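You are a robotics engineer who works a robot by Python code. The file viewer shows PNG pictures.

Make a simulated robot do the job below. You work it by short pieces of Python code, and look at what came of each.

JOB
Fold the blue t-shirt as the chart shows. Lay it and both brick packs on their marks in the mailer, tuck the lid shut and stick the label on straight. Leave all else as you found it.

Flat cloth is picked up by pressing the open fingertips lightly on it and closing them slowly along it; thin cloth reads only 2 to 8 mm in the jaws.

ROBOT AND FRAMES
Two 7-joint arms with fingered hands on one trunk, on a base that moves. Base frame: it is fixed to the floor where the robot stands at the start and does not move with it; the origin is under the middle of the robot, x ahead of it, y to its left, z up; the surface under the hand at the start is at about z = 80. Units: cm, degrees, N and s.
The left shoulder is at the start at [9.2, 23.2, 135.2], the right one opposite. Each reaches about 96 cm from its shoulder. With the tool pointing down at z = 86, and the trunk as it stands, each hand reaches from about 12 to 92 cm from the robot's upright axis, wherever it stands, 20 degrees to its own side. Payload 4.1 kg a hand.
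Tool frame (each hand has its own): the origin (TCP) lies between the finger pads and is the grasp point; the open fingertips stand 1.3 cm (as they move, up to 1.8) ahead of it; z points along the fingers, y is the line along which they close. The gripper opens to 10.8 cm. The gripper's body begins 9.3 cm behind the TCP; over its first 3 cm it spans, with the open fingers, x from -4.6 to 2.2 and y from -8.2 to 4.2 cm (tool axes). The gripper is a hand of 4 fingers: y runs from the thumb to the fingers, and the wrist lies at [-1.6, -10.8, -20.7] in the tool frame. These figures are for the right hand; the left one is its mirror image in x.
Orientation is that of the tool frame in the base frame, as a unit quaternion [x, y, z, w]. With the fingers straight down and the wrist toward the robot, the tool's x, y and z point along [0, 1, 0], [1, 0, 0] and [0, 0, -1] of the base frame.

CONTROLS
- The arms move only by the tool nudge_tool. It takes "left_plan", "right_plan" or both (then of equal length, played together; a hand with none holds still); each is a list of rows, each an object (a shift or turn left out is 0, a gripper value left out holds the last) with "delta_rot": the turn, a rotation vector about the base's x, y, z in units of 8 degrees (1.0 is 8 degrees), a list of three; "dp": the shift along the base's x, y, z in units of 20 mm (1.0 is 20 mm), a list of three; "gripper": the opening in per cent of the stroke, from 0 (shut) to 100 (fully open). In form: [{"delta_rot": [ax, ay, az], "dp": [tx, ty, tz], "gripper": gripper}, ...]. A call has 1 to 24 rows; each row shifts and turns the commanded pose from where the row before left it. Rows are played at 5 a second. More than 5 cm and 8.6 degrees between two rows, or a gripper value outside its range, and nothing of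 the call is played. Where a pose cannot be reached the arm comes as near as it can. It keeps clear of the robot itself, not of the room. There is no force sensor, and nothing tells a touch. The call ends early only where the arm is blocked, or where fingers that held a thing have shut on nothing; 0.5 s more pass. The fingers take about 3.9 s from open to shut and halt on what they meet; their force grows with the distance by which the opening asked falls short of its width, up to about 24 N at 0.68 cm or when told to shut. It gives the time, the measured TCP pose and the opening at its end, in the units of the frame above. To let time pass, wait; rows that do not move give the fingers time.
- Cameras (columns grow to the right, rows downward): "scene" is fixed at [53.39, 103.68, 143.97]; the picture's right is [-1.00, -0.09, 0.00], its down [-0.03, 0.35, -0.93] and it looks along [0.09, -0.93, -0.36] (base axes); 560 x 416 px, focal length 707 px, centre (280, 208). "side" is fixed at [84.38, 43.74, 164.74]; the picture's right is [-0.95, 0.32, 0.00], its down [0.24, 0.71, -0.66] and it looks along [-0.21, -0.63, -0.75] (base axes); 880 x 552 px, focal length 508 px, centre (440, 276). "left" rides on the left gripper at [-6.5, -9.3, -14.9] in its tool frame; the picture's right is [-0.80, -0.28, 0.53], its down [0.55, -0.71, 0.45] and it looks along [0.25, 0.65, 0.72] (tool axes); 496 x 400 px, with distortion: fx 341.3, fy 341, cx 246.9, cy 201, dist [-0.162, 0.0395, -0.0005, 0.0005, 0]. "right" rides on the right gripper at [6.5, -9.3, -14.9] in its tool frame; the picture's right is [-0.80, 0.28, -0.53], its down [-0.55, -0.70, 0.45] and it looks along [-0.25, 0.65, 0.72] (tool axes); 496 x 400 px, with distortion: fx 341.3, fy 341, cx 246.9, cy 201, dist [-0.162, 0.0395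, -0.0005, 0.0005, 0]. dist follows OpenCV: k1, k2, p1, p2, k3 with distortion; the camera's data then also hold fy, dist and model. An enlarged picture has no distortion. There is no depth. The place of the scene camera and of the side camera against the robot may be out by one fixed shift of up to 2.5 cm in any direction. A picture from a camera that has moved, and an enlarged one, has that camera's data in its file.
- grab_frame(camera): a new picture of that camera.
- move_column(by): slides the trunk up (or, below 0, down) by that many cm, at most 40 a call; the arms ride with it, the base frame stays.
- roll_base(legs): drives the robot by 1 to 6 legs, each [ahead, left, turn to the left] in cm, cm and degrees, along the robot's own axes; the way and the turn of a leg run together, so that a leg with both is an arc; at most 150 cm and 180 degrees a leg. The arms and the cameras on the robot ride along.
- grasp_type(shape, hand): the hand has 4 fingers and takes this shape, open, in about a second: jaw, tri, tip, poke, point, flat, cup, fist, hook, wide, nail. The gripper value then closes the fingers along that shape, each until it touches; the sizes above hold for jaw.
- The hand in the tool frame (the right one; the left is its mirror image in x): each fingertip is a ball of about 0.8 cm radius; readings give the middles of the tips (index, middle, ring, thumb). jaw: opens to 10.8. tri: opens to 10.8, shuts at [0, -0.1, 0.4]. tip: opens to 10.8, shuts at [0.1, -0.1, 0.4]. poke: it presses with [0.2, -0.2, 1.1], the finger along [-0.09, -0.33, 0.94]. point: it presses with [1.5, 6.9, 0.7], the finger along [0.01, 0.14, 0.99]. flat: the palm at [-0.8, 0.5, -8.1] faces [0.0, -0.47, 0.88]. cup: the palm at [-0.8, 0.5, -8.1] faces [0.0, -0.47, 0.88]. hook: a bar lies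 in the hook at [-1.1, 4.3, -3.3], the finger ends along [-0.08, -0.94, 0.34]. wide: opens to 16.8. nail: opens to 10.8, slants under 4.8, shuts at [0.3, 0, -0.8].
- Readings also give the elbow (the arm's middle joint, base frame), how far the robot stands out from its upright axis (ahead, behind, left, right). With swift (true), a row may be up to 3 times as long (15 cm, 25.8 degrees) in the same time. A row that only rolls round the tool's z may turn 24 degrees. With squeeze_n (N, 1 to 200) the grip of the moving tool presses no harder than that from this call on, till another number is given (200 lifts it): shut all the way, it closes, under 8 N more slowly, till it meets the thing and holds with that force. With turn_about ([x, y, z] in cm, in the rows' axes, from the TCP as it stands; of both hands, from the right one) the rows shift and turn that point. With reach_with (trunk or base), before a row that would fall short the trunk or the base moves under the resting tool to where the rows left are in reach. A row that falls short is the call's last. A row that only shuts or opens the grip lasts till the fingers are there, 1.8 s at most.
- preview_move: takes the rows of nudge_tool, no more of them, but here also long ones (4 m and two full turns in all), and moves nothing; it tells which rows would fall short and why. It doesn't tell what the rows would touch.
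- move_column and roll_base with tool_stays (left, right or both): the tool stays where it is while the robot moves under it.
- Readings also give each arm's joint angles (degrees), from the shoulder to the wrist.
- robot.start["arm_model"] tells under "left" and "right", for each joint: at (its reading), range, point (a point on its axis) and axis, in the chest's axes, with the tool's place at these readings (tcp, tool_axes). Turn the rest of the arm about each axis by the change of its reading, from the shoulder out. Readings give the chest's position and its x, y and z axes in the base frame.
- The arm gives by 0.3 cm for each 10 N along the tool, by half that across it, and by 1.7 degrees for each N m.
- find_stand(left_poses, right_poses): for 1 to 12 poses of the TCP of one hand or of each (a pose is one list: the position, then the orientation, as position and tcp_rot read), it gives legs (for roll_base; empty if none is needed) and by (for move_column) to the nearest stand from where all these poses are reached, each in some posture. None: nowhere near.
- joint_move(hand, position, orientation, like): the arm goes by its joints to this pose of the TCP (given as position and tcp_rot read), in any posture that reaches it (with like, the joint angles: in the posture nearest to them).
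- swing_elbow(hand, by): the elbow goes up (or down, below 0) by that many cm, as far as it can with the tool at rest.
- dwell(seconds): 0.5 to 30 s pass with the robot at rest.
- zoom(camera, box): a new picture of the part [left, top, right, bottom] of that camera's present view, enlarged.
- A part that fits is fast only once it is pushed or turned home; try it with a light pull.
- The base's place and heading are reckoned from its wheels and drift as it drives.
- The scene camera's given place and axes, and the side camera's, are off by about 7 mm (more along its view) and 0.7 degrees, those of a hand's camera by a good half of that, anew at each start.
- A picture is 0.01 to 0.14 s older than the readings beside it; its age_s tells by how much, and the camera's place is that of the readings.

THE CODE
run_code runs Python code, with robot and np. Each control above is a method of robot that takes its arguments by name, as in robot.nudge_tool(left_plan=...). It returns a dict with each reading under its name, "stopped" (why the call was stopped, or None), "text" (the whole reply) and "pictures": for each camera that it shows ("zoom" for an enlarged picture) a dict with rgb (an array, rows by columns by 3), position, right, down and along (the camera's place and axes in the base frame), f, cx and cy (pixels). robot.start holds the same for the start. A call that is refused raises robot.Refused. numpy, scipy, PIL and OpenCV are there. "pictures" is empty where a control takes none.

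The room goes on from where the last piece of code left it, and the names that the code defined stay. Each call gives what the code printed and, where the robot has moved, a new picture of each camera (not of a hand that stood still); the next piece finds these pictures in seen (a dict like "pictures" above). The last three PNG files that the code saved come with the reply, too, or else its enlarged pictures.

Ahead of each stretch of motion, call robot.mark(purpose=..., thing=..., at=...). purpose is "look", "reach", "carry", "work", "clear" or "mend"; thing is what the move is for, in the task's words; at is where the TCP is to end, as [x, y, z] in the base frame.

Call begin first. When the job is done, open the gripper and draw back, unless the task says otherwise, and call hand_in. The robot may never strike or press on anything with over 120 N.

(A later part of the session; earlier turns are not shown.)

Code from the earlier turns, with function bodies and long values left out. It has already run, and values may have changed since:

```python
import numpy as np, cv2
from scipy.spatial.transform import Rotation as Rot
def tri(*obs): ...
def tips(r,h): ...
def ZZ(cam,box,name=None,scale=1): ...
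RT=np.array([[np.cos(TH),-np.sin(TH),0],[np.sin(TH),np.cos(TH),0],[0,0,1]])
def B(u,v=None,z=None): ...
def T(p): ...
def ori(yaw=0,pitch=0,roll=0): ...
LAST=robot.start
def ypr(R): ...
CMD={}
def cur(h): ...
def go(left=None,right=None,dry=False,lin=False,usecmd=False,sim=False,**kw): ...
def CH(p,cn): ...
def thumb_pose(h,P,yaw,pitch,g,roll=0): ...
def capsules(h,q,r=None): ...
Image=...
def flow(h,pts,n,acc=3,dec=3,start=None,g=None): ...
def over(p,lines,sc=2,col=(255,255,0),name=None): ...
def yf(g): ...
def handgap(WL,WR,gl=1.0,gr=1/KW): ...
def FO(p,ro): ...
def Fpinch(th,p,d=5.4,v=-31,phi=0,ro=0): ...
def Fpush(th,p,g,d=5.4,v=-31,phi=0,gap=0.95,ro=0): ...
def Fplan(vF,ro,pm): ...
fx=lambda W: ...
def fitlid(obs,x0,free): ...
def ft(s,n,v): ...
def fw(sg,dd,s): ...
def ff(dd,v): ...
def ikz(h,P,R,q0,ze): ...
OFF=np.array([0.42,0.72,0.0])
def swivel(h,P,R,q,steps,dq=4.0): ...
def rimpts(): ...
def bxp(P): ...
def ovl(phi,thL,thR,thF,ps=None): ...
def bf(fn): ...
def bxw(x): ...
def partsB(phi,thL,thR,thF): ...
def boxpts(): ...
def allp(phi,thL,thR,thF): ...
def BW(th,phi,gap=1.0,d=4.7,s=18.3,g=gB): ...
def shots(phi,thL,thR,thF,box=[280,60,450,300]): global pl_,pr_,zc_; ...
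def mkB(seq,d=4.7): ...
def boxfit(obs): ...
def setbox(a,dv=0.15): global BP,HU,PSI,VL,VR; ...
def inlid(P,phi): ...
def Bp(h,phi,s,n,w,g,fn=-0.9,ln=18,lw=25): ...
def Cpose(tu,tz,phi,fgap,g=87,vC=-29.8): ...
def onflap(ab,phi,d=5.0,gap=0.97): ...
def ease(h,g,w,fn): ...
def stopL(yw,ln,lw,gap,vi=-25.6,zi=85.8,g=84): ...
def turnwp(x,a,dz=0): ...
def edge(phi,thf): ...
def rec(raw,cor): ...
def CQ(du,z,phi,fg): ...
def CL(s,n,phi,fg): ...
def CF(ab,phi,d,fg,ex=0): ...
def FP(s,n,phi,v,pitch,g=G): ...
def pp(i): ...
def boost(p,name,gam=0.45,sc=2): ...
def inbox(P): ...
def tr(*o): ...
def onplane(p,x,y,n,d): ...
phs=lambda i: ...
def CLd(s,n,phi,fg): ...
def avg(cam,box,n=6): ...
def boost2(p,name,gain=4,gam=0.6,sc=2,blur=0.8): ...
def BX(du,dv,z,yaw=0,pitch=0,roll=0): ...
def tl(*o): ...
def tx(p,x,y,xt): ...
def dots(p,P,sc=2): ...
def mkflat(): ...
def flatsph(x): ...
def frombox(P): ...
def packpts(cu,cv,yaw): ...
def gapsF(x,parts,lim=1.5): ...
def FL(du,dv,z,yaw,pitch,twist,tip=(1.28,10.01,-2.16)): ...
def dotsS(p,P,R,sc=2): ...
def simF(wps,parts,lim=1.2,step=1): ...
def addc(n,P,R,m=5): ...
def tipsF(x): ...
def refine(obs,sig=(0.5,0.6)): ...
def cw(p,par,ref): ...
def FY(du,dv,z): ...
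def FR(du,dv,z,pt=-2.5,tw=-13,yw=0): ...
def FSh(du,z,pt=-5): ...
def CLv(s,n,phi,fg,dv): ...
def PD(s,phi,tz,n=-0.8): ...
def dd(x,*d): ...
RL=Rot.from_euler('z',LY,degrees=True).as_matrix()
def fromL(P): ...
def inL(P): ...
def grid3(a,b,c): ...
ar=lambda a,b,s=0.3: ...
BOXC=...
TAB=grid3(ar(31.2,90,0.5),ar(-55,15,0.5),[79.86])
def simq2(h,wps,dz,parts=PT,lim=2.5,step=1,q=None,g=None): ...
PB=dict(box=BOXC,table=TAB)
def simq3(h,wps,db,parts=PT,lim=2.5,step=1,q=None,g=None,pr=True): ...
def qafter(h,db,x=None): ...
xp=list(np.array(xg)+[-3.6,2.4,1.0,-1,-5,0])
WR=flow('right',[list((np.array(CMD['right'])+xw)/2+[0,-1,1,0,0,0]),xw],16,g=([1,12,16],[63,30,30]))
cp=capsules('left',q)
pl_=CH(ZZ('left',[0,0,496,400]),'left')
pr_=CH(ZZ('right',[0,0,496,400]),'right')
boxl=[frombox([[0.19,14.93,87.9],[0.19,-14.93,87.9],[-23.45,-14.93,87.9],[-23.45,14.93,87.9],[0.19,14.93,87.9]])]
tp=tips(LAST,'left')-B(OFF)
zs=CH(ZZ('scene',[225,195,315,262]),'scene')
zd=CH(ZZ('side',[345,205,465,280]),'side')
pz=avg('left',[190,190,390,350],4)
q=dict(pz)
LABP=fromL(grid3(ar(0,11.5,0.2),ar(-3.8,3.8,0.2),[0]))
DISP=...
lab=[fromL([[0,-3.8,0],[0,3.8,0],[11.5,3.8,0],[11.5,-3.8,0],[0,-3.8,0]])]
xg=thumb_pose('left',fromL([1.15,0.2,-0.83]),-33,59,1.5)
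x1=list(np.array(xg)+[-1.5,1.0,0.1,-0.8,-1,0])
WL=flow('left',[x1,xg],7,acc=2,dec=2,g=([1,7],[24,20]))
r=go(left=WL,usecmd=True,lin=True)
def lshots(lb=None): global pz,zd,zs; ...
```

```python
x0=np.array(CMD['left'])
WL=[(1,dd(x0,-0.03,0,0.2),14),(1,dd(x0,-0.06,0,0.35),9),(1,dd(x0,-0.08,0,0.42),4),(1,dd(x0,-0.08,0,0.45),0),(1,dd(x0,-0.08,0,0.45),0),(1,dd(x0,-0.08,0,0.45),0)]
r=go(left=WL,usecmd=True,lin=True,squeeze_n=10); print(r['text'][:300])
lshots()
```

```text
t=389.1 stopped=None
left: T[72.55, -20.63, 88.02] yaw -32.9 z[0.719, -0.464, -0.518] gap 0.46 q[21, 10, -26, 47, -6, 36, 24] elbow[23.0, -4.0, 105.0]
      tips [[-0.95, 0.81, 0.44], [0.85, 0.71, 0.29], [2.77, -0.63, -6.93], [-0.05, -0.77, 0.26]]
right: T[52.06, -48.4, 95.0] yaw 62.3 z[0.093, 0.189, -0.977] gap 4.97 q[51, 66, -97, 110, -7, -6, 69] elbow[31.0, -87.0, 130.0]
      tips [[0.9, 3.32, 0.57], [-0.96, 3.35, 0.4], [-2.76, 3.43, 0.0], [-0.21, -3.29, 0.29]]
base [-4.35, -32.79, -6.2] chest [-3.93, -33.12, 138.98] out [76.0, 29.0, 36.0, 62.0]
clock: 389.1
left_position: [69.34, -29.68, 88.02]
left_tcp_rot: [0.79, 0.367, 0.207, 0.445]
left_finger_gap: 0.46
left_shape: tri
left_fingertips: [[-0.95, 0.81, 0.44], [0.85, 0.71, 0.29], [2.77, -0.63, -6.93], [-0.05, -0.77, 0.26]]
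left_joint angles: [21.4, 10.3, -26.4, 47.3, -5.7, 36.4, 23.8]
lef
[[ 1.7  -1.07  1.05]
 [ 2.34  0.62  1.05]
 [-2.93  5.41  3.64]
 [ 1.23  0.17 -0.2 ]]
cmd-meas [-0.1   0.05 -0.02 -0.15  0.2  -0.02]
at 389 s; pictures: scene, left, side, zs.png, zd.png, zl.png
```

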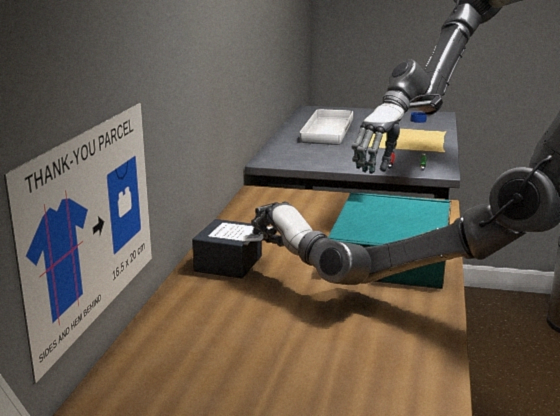

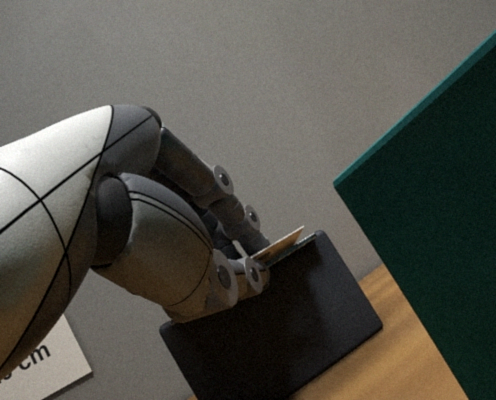

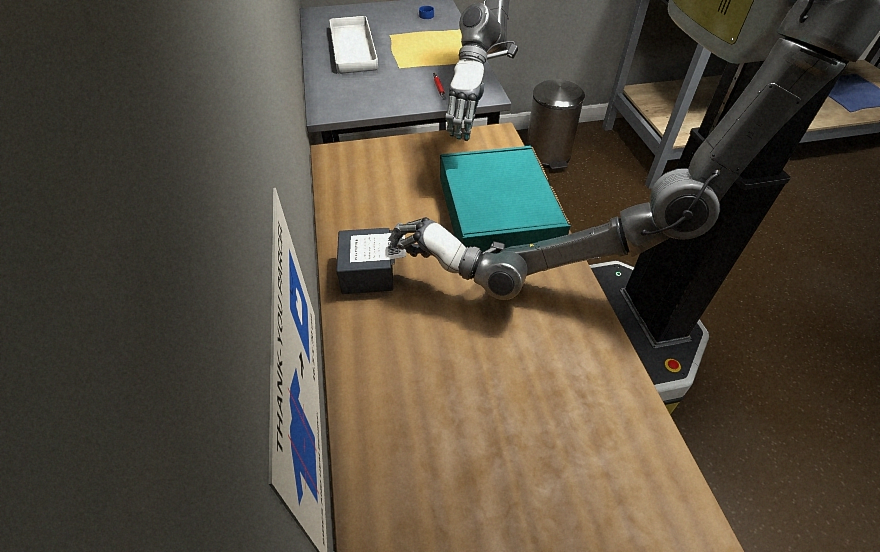

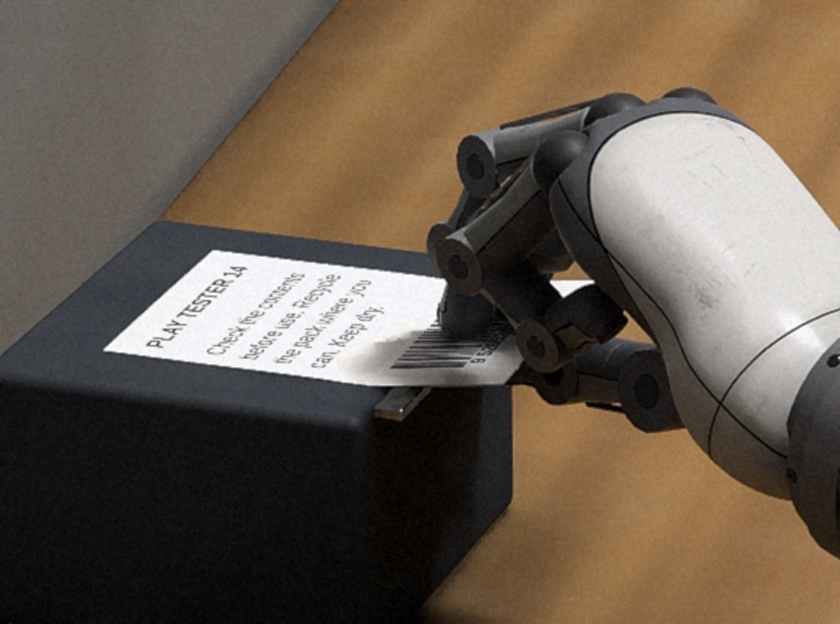

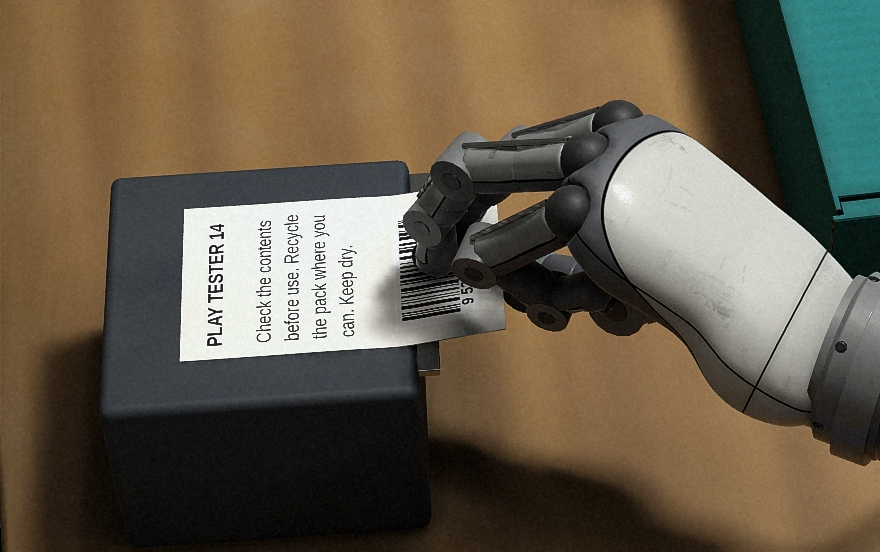

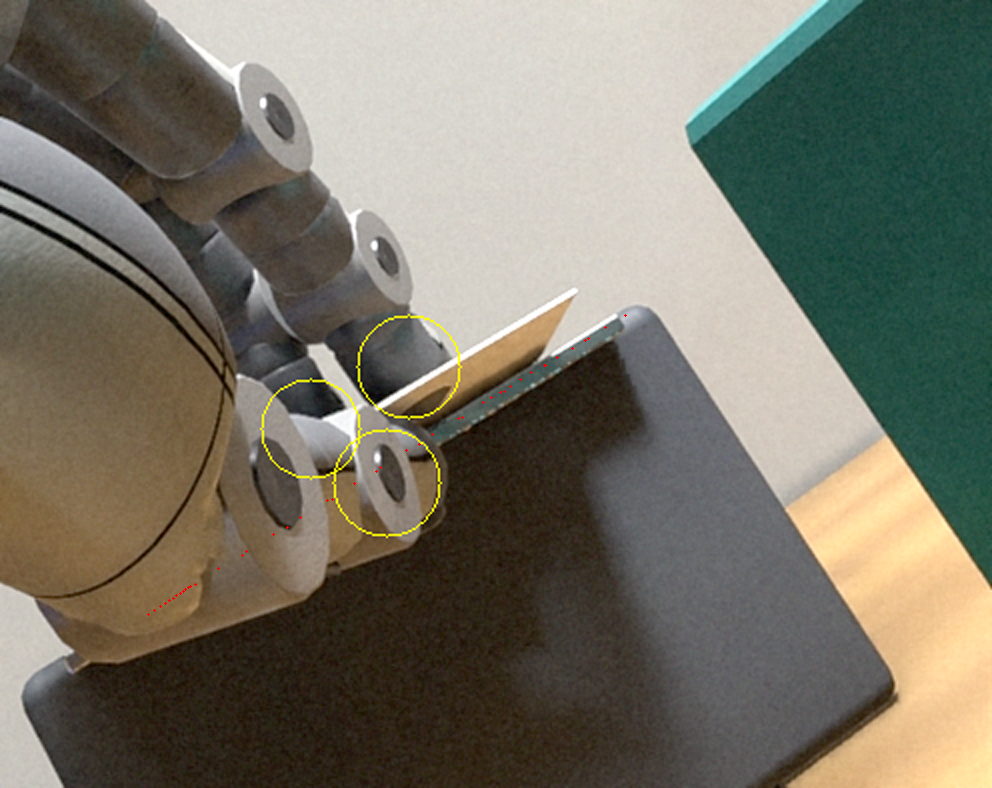

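```python
def Mof(x): return RT.T@ori(*x[3:]).as_matrix()
def xof(P,M): return list(P)+ypr(Rot.from_matrix(RT@M))
xP=np.array(CMD['left']); M0=Mof(xP); bax=RL[:,1]; y0=M0[:,1]
bt=bax-(bax@y0)*y0; bt/=np.linalg.norm(bt); axr=np.cross(bt,bax); ang1=np.arcsin(np.linalg.norm(axr)); axr/=np.linalg.norm(axr)
print(np.degrees(ang1),axr@RL)
def peel(da,dz,f1,db):
    M=Rot.from_rotvec(bax*np.radians(db)).as_matrix()@Rot.from_rotvec(axr*ang1*f1).as_matrix()@M0
    return xof(xP[:3]+RL@np.array([da,0,dz]),M)
for a in((0.3,1.2,0.3,4),(1.0,3.0,0.7,9),(2.0,5.0,1,13),(3.2,7.5,1,13)):
    x=peel(*a); print(np.round(x,1),(Mof(x)[:,1]@RL).round(2))
WL=flow('left',[peel(0.3,1.2,0.3,4),peel(1.0,3.0,0.7,9)],8,acc=2,dec=2)
simq3('left',WL,(0,0,0),parts=dict(box=BOXC,table=TAB,disp=DISP),step=2,lim=3)
robot.mark(purpose='work',thing='label',at=list(B(peel(3.2,7.5,1,13)[:3])))
r=go(left=WL,usecmd=True,lin=True)
lshots()
```

```text
13.427754762133526 [-8.81257802e-01 -1.82809485e-18  4.72635891e-01]
[ 72.7 -20.6  89.2 -30.9  56.9  -4.9] [ 0.53 -0.16  0.83]
[ 73.4 -20.7  91.  -27.4  54.  -10.9] [ 0.6  -0.07  0.79]
[ 74.4 -20.8  93.  -24.2  51.2 -15.2] [ 0.66 -0.    0.75]
[ 75.6 -20.9  95.5 -24.2  51.2 -15.2] [ 0.66 -0.    0.75]
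   1 [72.5, -20.6, 88.4, -32.2, 58.2, -1.9] 0 [21, 10, -26, 49, -5, 34, 25] 0.0 0.0 el [ 23.  -5. 105.] {'thumb-disp': 0.3, 'middle-disp': 0.6, 'ring-disp': 0.7, 'index-disp': 0.8, 'cam-box': 1.5} {'fore-box': 3.4, 'fore-table': 3.0}
   3 [72.8, -20.6, 89.4, -30.5, 56.6, -5.6] 0 [20, 11, -25, 53, -5, 28, 29] 0.0 0.0 el [ 22.  -5. 104.] {'thumb-disp': 0.6, 'middle-disp': 1.4, 'ring-disp': 1.5, 'index-disp': 1.7, 'cam-box': 1.9} {'fore-box': 2.9, 'fore-table': 4.6}
   5 [73.2, -20.7, 90.4, -28.5, 54.9, -9.2] 0 [19, 11, -25, 58, -5, 22, 32] 0.0 0.0 el [ 22.  -5. 104.] {'thumb-disp': 1.4, 'ring-disp': 2.3, 'middle-disp': 2.4, 'index-disp': 2.7} {'fore-box': 2.7, 'fore-table': 6.2}
   7 [73.4, -20.7, 91.0, -27.4, 54.0, -10.9] 0 [19, 10, -24, 60, -5, 19, 33] 0.0 0.0 el [ 21.  -5. 104.] {'thumb-disp': 1.9, 'ring-disp': 2.8, 'middle-disp': 2.9} {'fore-box': 2.8, 'fore-table': 7.1}
t=391.2 stopped=None
left: T[73.56, -20.78, 91.03] yaw -12.8 z[0.669, -0.47, -0.576] gap 0.19 q[18, 10, -24, 61, -6, 19, 33] elbow[22.0, -4.0, 104.0]
      tips [[-0.88, 0.63, 0.42], [1.02, 0.73, 0.37], [2.68, -0.45, -7.03], [-0.08, -0.56, 0.23]]
right: T[52.07, -48.41, 95.0] yaw 62.3 z[0.093, 0.189, -0.977] gap 4.97 q[51, 66, -97, 110, -7, -6, 69] elbow[31.0, -87.0, 130.0]
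      tips [[0.9, 3.32, 0.57], [-0.96, 3.35, 0.4], [-2.76, 3.43, 0.0], [-0.21, -3.29, 0.29]]
base [-4.35, -32.79, -6.2] chest [-3.9, -33.14, 138.98] out [77.0, 29.0, 36.0, 63.0]
[[ 2.8  -0.92  4.02]
 [ 3.5   0.83  3.78]
 [-1.93  5.35  6.79]
 [ 2.23 -0.03  3.04]]
cmd-meas [-0.11  0.09 -0.03 -0.11 -0.11 -0.06]
at 391 s; pictures: scene, left, side, zs.png, zd.png, zl.png
```

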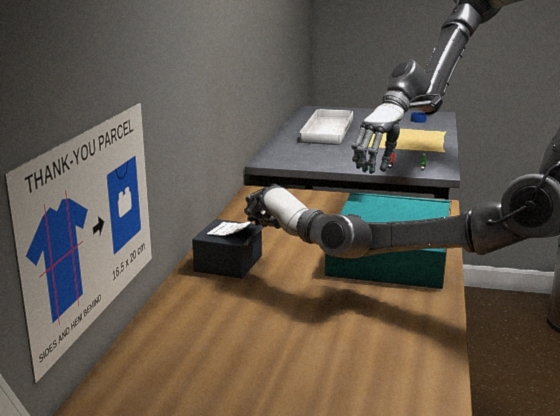

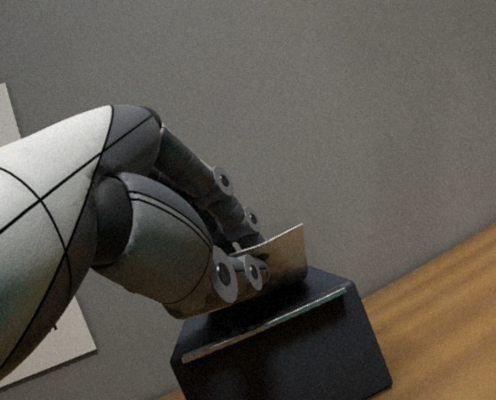

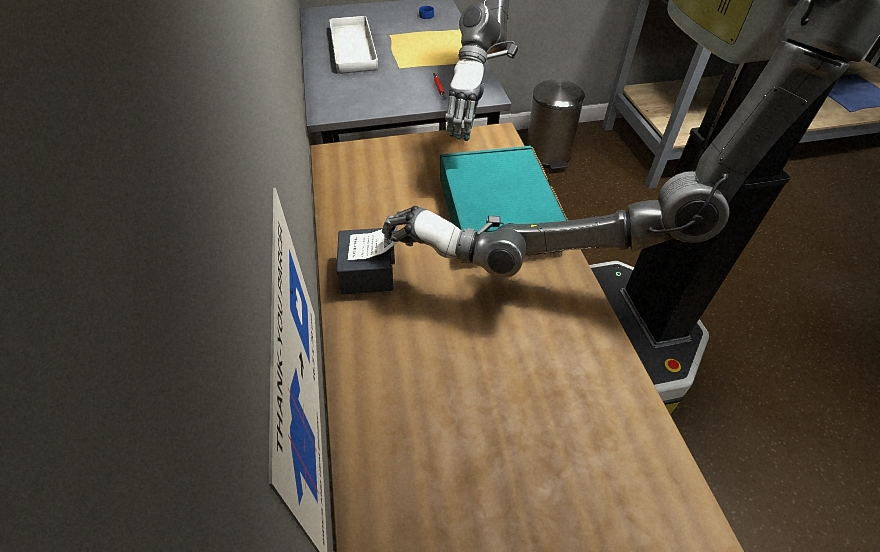

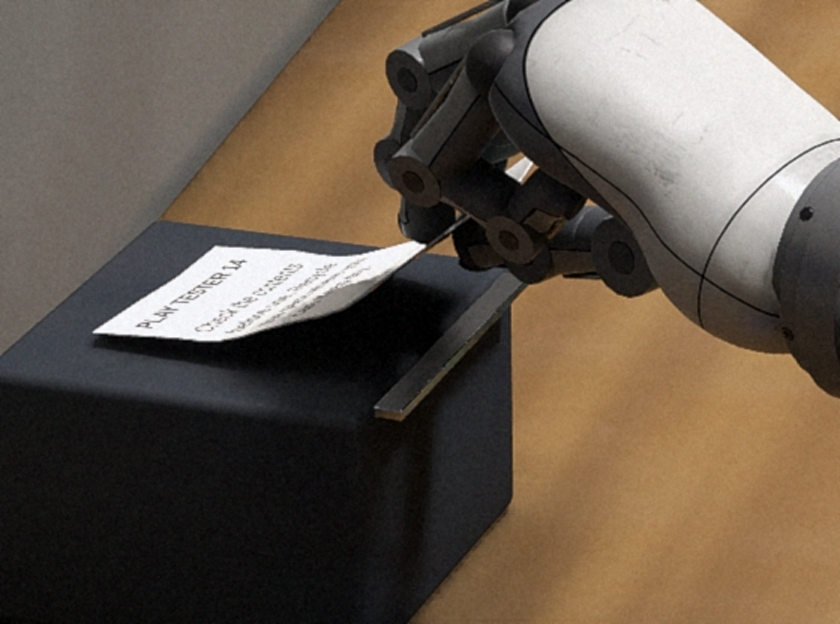

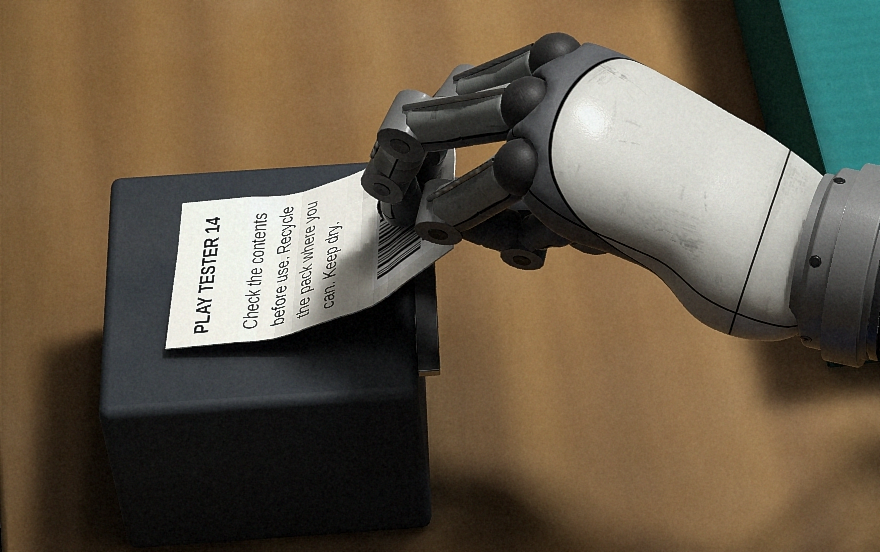

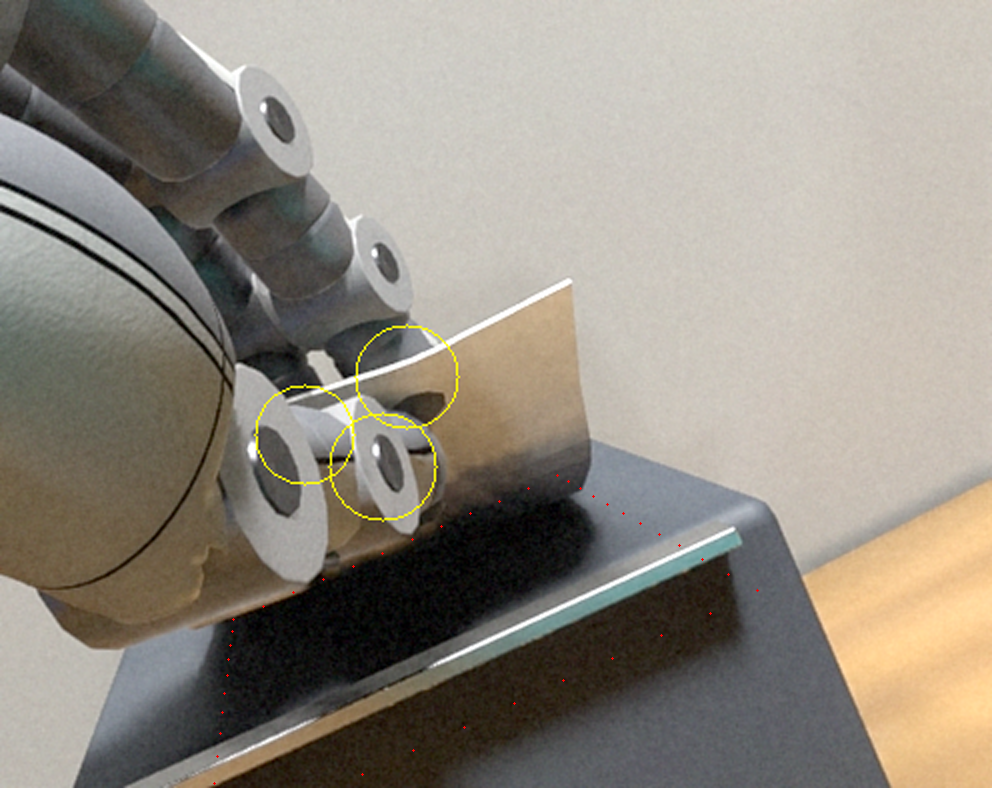

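```python
def tl_(a,b,s1=1.5,s2=1.0):
    X,e=tri((zs,a[0]/s1-0.17,a[1]/s1-0.17),(zd,b[0]/s2,b[1]/s2))[:2]; return T(X),e
D0=np.array([0.37,-0.3,0])
for nm,a,b in(('farL',(93,333),(165,348)),('farR',(216,246),(181,203)),('kinkL',(222,340),(270,339))):
    X,e=tl_(a,b); print(nm,inL(X-D0).round(2),e)
p1=avg('scene',[200,210,260,255],4); boost2(p1,'b1',1.3,0.6,2)
p2=avg('side',[340,220,410,270],4); boost2(p2,'b2',1.2,0.6,1.3)
p3=avg('right',[230,90,330,190],4); boost2(p3,'b3',1.1,0.7,1.6)
```

```text
farL [11.99  3.36  0.32] [0.03, 0.03]
farR [ 1.162e+01 -4.240e+00  1.000e-02] [0.01, 0.01]
kinkL [8.24 3.49 0.61] [0.06, 0.06]
at 391 s; pictures: b1.png, b2.png, b3.png
```

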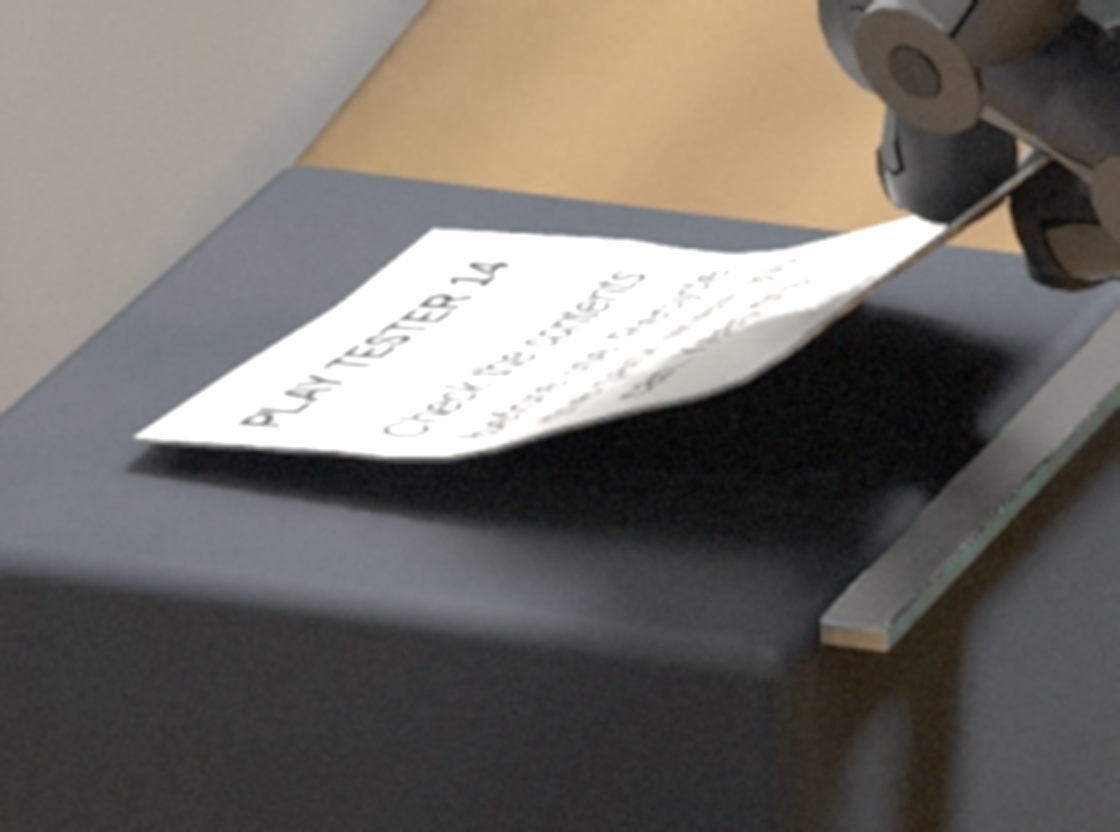

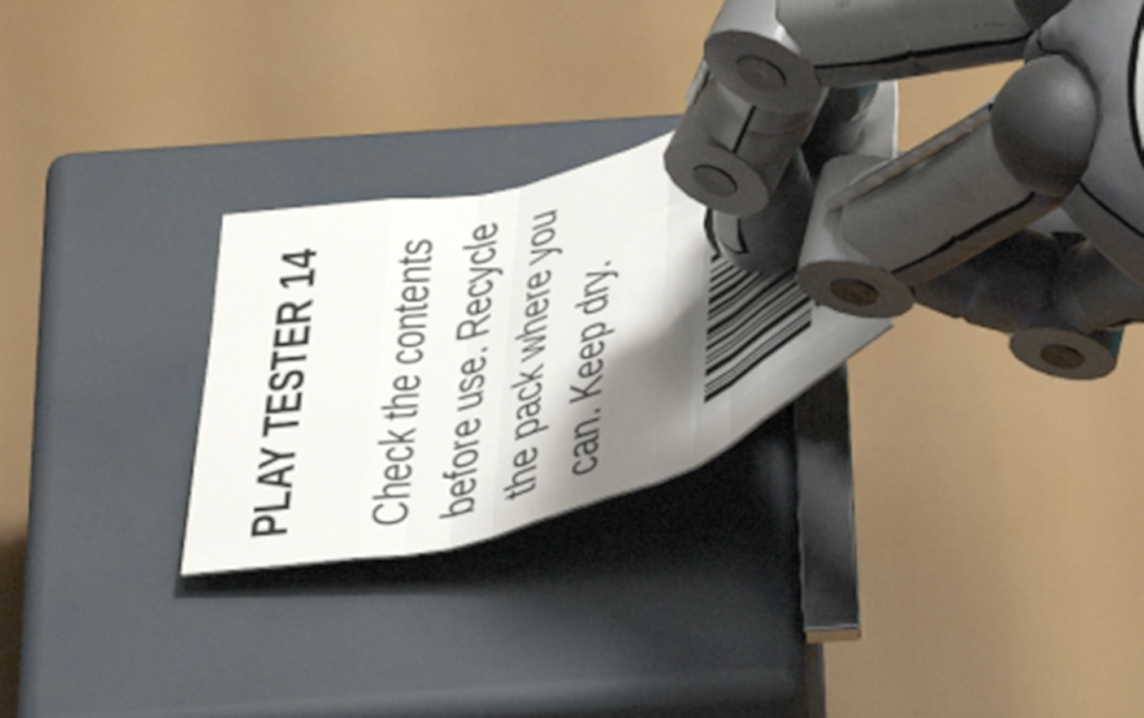

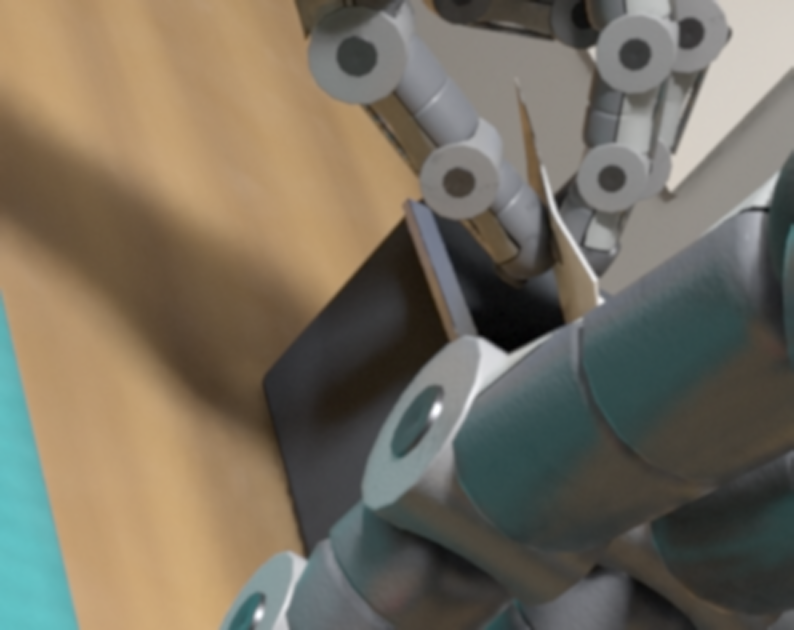

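```python
def labori(db,yawd,f1=1.0):
    return Rot.from_euler('z',yawd,degrees=True).as_matrix()@Rot.from_rotvec(bax*np.radians(db)).as_matrix()@Rot.from_rotvec(axr*ang1*f1).as_matrix()@M0
xh=xof(frombox([-14.2,0,98.5])+OFF,labori(0,5.0,0.9))
pts=[peel(1.0,5.0,0.85,8),xof([72.6,-21.3,96.2],labori(5,0.5,0.9)),xof([68.5,-23.5,99.0],labori(2,1.5,0.9)),xof([56,-30,99.8],labori(0,3.5,0.9)),xh]
WL=flow('left',pts,22,acc=4,dec=4)
simq3('left',WL,(0,0,0),parts=dict(box=BOXC,table=TAB,disp=DISP),step=3,lim=3)
print(handgap(WL[-3:],[(1,CMD['right'],30)]*3))
robot.mark(purpose='carry',thing='label',at=list(B(xh[:3])))
r=go(left=WL,usecmd=True,lin=True)
def pshots(bs=[335,140,455,235],bd=[440,120,580,230]):
    global zs,zd,pl_,pr_
    print('tips',inbox(T(tips(LAST,'left'))-OFF).round(2).tolist()); print('cmd-meas',(np.array(CMD['left'])-cur('left')).round(2))
    zs=CH(ZZ('scene',bs,'zs',1.5),'scene'); zd=CH(ZZ('side',bd,'zd',1.4),'side')
    pl_=CH(ZZ('left',[0,0,496,400]),'left'); pr_=CH(ZZ('right',[0,0,496,400]),'right')
    Image.fromarray(np.hstack([cv2.resize(p['rgb'],None,fx=1.6,fy=1.6,interpolation=cv2.INTER_CUBIC) for p in(pl_,pr_)])).save('lr.png')
pshots()
```

```text
2 [73.4, -20.7, 93.5, -26.5, 56.0, -12.0] 0 [17, 10, -22, 65, -6, 17, 33] 0.0 0.0 el [ 20.  -5. 104.] {} {'fore-box': 3.4}
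   5 [70.7, -22.4, 98.1, -26.0, 60.5, -10.9] 0 [12, 7, -20, 77, -10, 13, 31] 0.0 0.0 el [ 17.  -6. 102.] {} {'fore-box': 4.4}
   8 [65.3, -25.2, 99.4, -25.4, 62.3, -10.1] 0 [3, 3, -21, 87, -14, 11, 28] 0.0 0.0 el [ 11.  -9. 101.] {} {'fore-box': 4.6}
   11 [59.8, -28.2, 99.7, -24.7, 63.2, -9.8] 0 [-5, -2, -23, 94, -18, 10, 25] 0.0 0.0 el [  5. -12. 101.] {} {'fore-box': 5.0}
   14 [54.1, -30.8, 99.8, -23.9, 63.4, -9.7] 0 [-14, -5, -26, 99, -22, 11, 22] 0.0 0.0 el [ -0. -15. 101.] {} {'fore-box': 6.4}
   17 [48.3, -33.2, 99.2, -23.1, 63.4, -9.7] 0 [-24, -8, -30, 102, -25, 15, 18] 0.0 0.0 el [ -6. -18. 103.] {} {}
   20 [44.8, -34.4, 98.6, -22.7, 63.4, -9.7] 0 [-30, -10, -33, 103, -26, 18, 15] 0.0 0.0 el [ -9. -19. 105.] {} {}
   21 [44.4, -34.5, 98.5, -22.6, 63.4, -9.7] 0 [-30, -10, -33, 103, -26, 18, 15] 0.0 0.0 el [ -9. -19. 105.] {} {}
Traceback (most recent call last):
  File "code228", line 7, in <module>
    print(handgap(WL[-3:],[(1,CMD['right'],30)]*3))
          ~~~~~~~^^^^^^^^^^^^^^^^^^^^^^^^^^^^^^^^^
  File "code108", line 12, in handgap
    P,Ra,_=handsph('left',a[1],min(a[2]*gl,115)); Q,Rb,_=handsph('right',b[1],min(b[2]*gr,115))
                                   ~~~~^~~
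TypeError: unsupported operand type(s) for *: 'NoneType' and 'float'
at 391 s; pictures: none, as the robot has not moved
```

```python
WL=[(n,x,0) for n,x,g in WL]
print(handgap(WL[-3:],[(1,CMD['right'],30)]*3))
go(left=WL,usecmd=True,lin=True,dry=True)
xlow=xof(frombox([-16.5,0,90.8])+OFF,labori(0,5.0,0.9))
W2=WL[1::2]+[(2,xlow,0)]
go(left=W2,usecmd=True,lin=True,dry=True)
q=simq3('left',WL+flow('left',[xlow],5,start=xh),(0,0,0),parts=PB,step=27,lim=3)
for db in((-8,0,0),(-12,0,0),(-12,-8,0)):
    print(db); q=simq3('left',WL+flow('left',[xlow],5,start=xh),db,parts=PB,step=22,lim=3)
```

```text
[9.9, 10.2, 10.4]
left 22 rows, max step 2.09 cm 1.8 deg
PREVIEW: every row is in reach
left fingertips at the last pose, as now bent (base frame): [[39.9, -41.0, 99.0], [40.8, -39.3, 98.8], [35.7, -34.0, 100.9], [39.6, -40.1, 97.9]]
left 13 rows, max step 4.18 cm 3.2 deg
PREVIEW: every row is in reach
left fingertips at the last pose, as now bent (base frame): [[37.6, -40.6, 91.3], [38.5, -39.0, 91.1], [33.4, -33.6, 93.1], [37.3, -39.7, 90.2]]
   26 [42.1, -34.4, 90.8, -22.6, 63.4, -9.7] 0 [-30, -10, -29, 90, -22, 31, 10] 0.0 0.0 el [ -9. -19. 105.] {'thumb-box': 0.6, 'ring-box': 2.2, 'middle-box': 2.3, 'index-box': 2.7} {}
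(-8, 0, 0)
   21 [44.4, -34.5, 98.5, -22.6, 63.4, -9.7] 0 [-18, -11, -28, 96, -22, 14, 15] 0.0 0.0 el [-10. -19. 102.] {} {}
   26 [42.1, -34.4, 90.8, -22.6, 63.4, -9.7] 0 [-18, -12, -25, 84, -18, 27, 11] 0.0 0.0 el [-10. -19. 103.] {'thumb-box': 0.6, 'ring-box': 2.2, 'middle-box': 2.3, 'index-box': 2.7} {}
(-12, 0, 0)
   21 [44.4, -34.5, 98.5, -22.6, 63.4, -9.7] 0 [-13, -19, -15, 87, -49, 22, 38] 0.0 0.0 el [-10. -23. 103.] {} {}
   26 [42.1, -34.4, 90.8, -22.6, 63.4, -9.7] 0 [-13, -21, -10, 75, -43, 34, 27] 0.0 0.0 el [-10. -24. 104.] {'thumb-box': 0.6, 'ring-box': 2.2, 'middle-box': 2.3, 'index-box': 2.7} {}
(-12, -8, 0)
   21 [44.4, -34.5, 98.5, -22.6, 63.4, -9.7] 0 [46, 41, -99, 112, 115, 79, -53] 0.0 0.0 el [ 21.   2. 119.] {} {}
   26 [42.1, -34.4, 90.8, -22.6, 63.4, -9.7] 0 [40, 35, -102, 100, 108, 81, -47] 0.0 0.0 el [ 18.  -0. 114.] {'thumb-box': 0.6, 'ring-box': 2.2, 'middle-box': 2.3, 'index-box': 2.7} {}
at 391 s; pictures: scene, side
```

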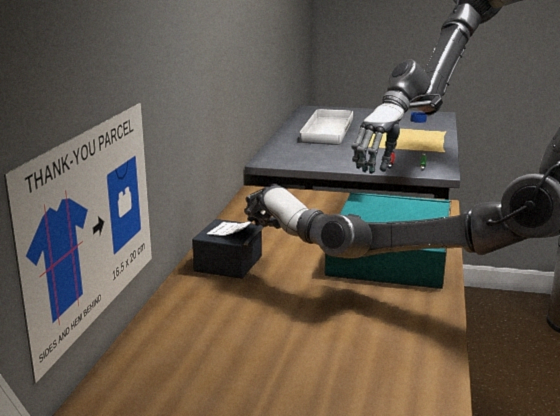

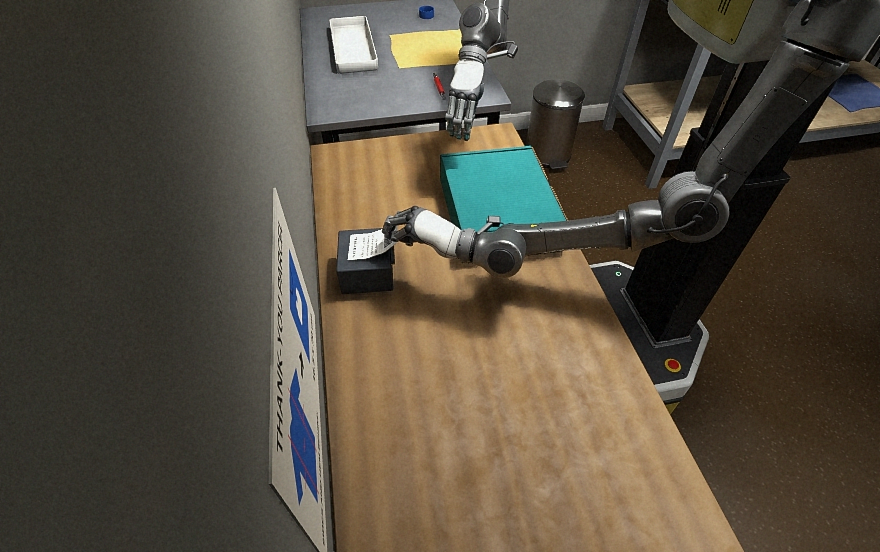

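```python
robot.mark(purpose='carry',thing='label',at=list(B(xh[:3])))
r=go(left=WL,usecmd=True,lin=True)
def pshots(bs=[335,140,455,235],bd=[440,120,580,230]):
    global zs,zd,pl_,pr_
    print('tips',inbox(T(tips(LAST,'left'))-OFF).round(2).tolist()); print('cmd-meas',(np.array(CMD['left'])-cur('left')).round(2))
    zs=CH(ZZ('scene',bs,'zs',1.5),'scene'); zd=CH(ZZ('side',bd,'zd',1.4),'side')
    pl_=CH(ZZ('left',[0,0,496,400]),'left'); pr_=CH(ZZ('right',[0,0,496,400]),'right')
    Image.fromarray(np.hstack([cv2.resize(p['rgb'],None,fx=1.6,fy=1.6,interpolation=cv2.INTER_CUBIC) for p in(pl_,pr_)])).save('lr.png')
pshots()
```

```text
t=396.1 stopped=None
left: T[44.56, -34.65, 98.53] yaw -4.8 z[0.794, -0.415, -0.444] gap 0.08 q[-27, -3, -39, 110, 6, 12, -13] elbow[-8.0, -14.0, 104.0]
      tips [[-0.92, 0.55, 0.44], [0.98, 0.64, 0.28], [2.68, -0.45, -7.03], [-0.08, -0.61, 0.21]]
right: T[52.07, -48.41, 94.99] yaw 62.3 z[0.093, 0.189, -0.977] gap 4.97 q[51, 65, -97, 110, -7, -5, 69] elbow[31.0, -87.0, 130.0]
      tips [[0.9, 3.32, 0.57], [-0.96, 3.35, 0.4], [-2.76, 3.43, 0.0], [-0.21, -3.29, 0.29]]
base [-4.35, -32.8, -6.2] chest [-4.12, -33.19, 139.04] out [58.0, 29.0, 31.0, 62.0]
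tips [[-13.75, -1.14, 98.97], [-13.19, 0.68, 98.81], [-19.05, 5.05, 100.81], [-14.2, -0.25, 97.91]]
cmd-meas [-0.14  0.12 -0.03  0.19  0.11 -0.27]
at 396 s; pictures: scene, left, side, zs.png, zd.png, lr.png
```

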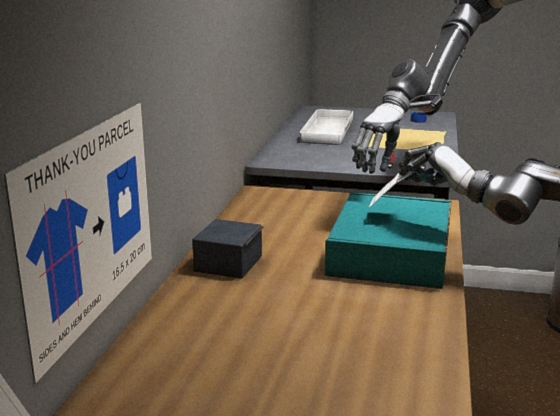

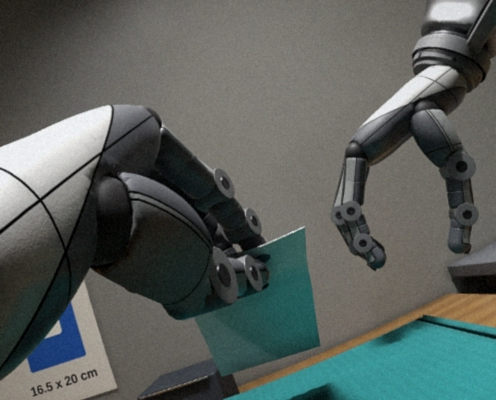

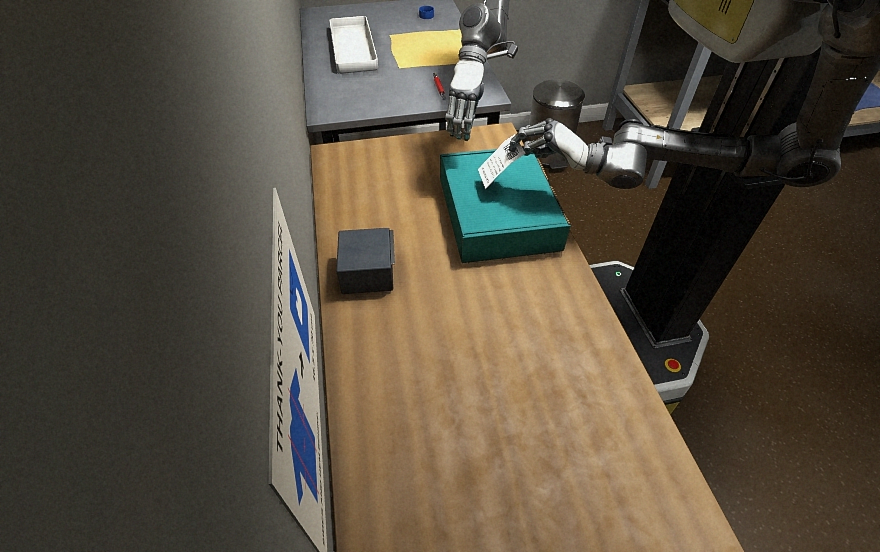

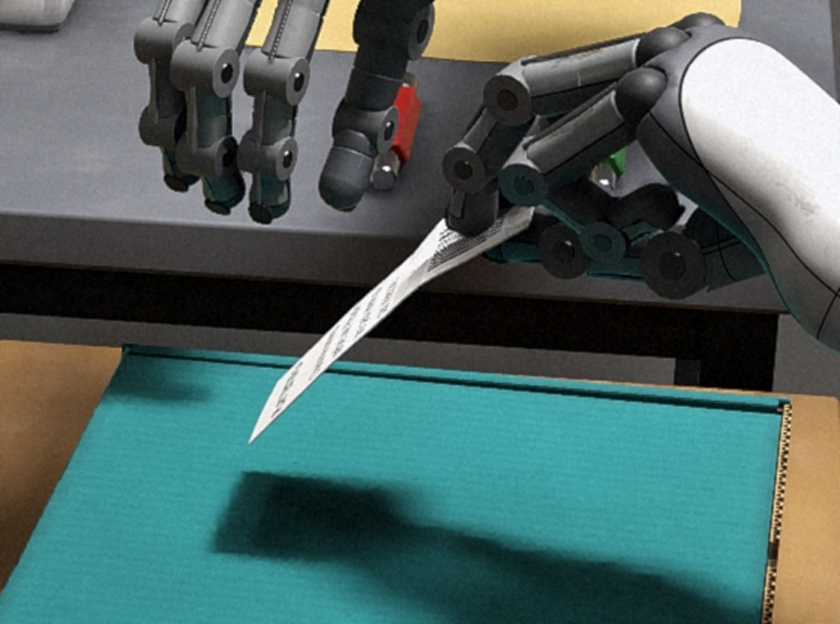

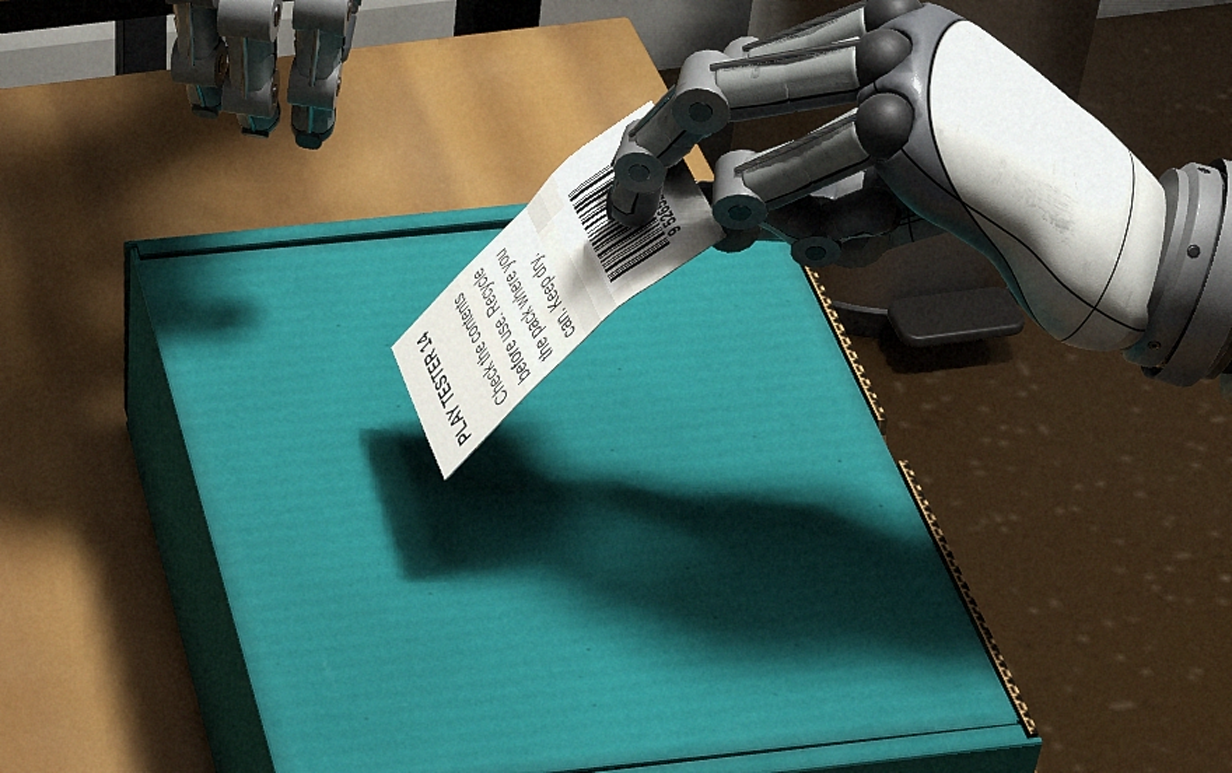

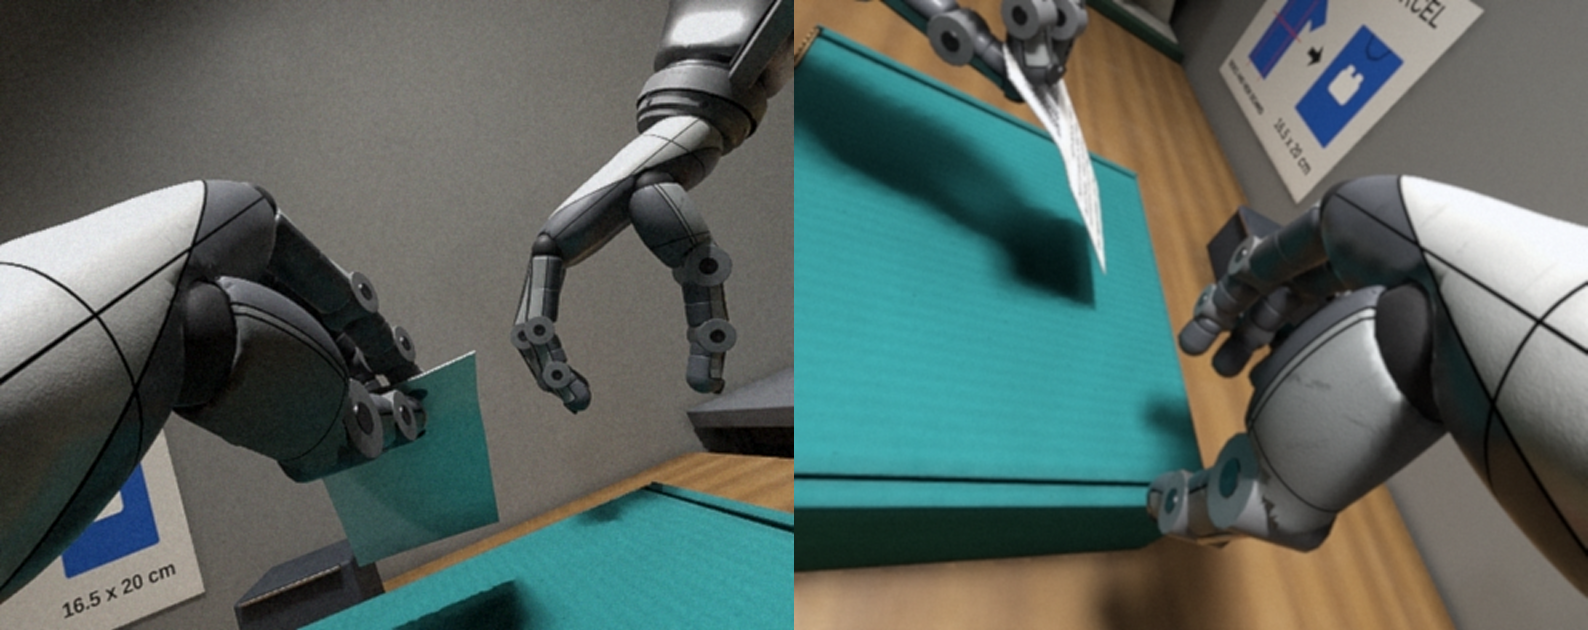

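```python
def px(p,x,y,s): return (p,(x+0.5)/s-0.5,(y+0.5)/s-0.5)
print('farL',tr(px(zs,249,442,1.5),px(zd,445,479,1.4)), tr(px(zd,445,479,1.4),px(pl_,358,568,1.6)))
print('farR',tr(px(zs,277,380,1.5),px(zd,392,348,1.4)), tr(px(pl_,498,520,1.6),px(pr_,311,272,1.6)), tr(px(zd,392,348,1.4),px(pl_,498,520,1.6)))
print('freeR',tr(px(zd,651,102,1.4),px(pl_,475,352,1.6)),tr(px(pr_,211,50,1.6),px(pl_,475,352,1.6)))
print('freeL',tr(px(zs,532,208,1.5),px(zd,724,238,1.4)))
bd=avg('side',[430,135,590,270],3); bs=avg('scene',[315,180,465,295],3)
boxl=[frombox([[0.19,14.93,87.9],[0.19,-14.93,87.9],[-23.45,-14.93,87.9],[-23.45,14.93,87.9],[0.19,14.93,87.9]])]
for p,n in((bd,'bd'),(bs,'bs')):
    q=dict(p); q['rgb']=np.clip((p['rgb']/255*1.2)**0.7*255,0,255).astype(np.uint8); over(q,boxl,sc=2,name=n,col=(255,0,0))
```

```text
farL (array([-6.94,  4.28, 91.74]), array([0., 0.])) (array([-6.9 ,  4.61, 91.83]), array([0.14, 0.14]))
farR (array([-6.85, -3.18, 91.24]), array([0., 0.])) (array([-6.8 , -2.88, 91.32]), array([0.05, 0.05])) (array([-6.82, -2.95, 91.33]), array([0.07, 0.07]))
freeR (array([-14.87,  -3.78,  99.25]), array([0.06, 0.06])) (array([-15.33,  -3.47,  99.6 ]), array([0.48, 0.48]))
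freeL (array([-15.14,   4.14,  99.98]), array([0.28, 0.28]))
at 396 s; pictures: bd.png, bs.png
```

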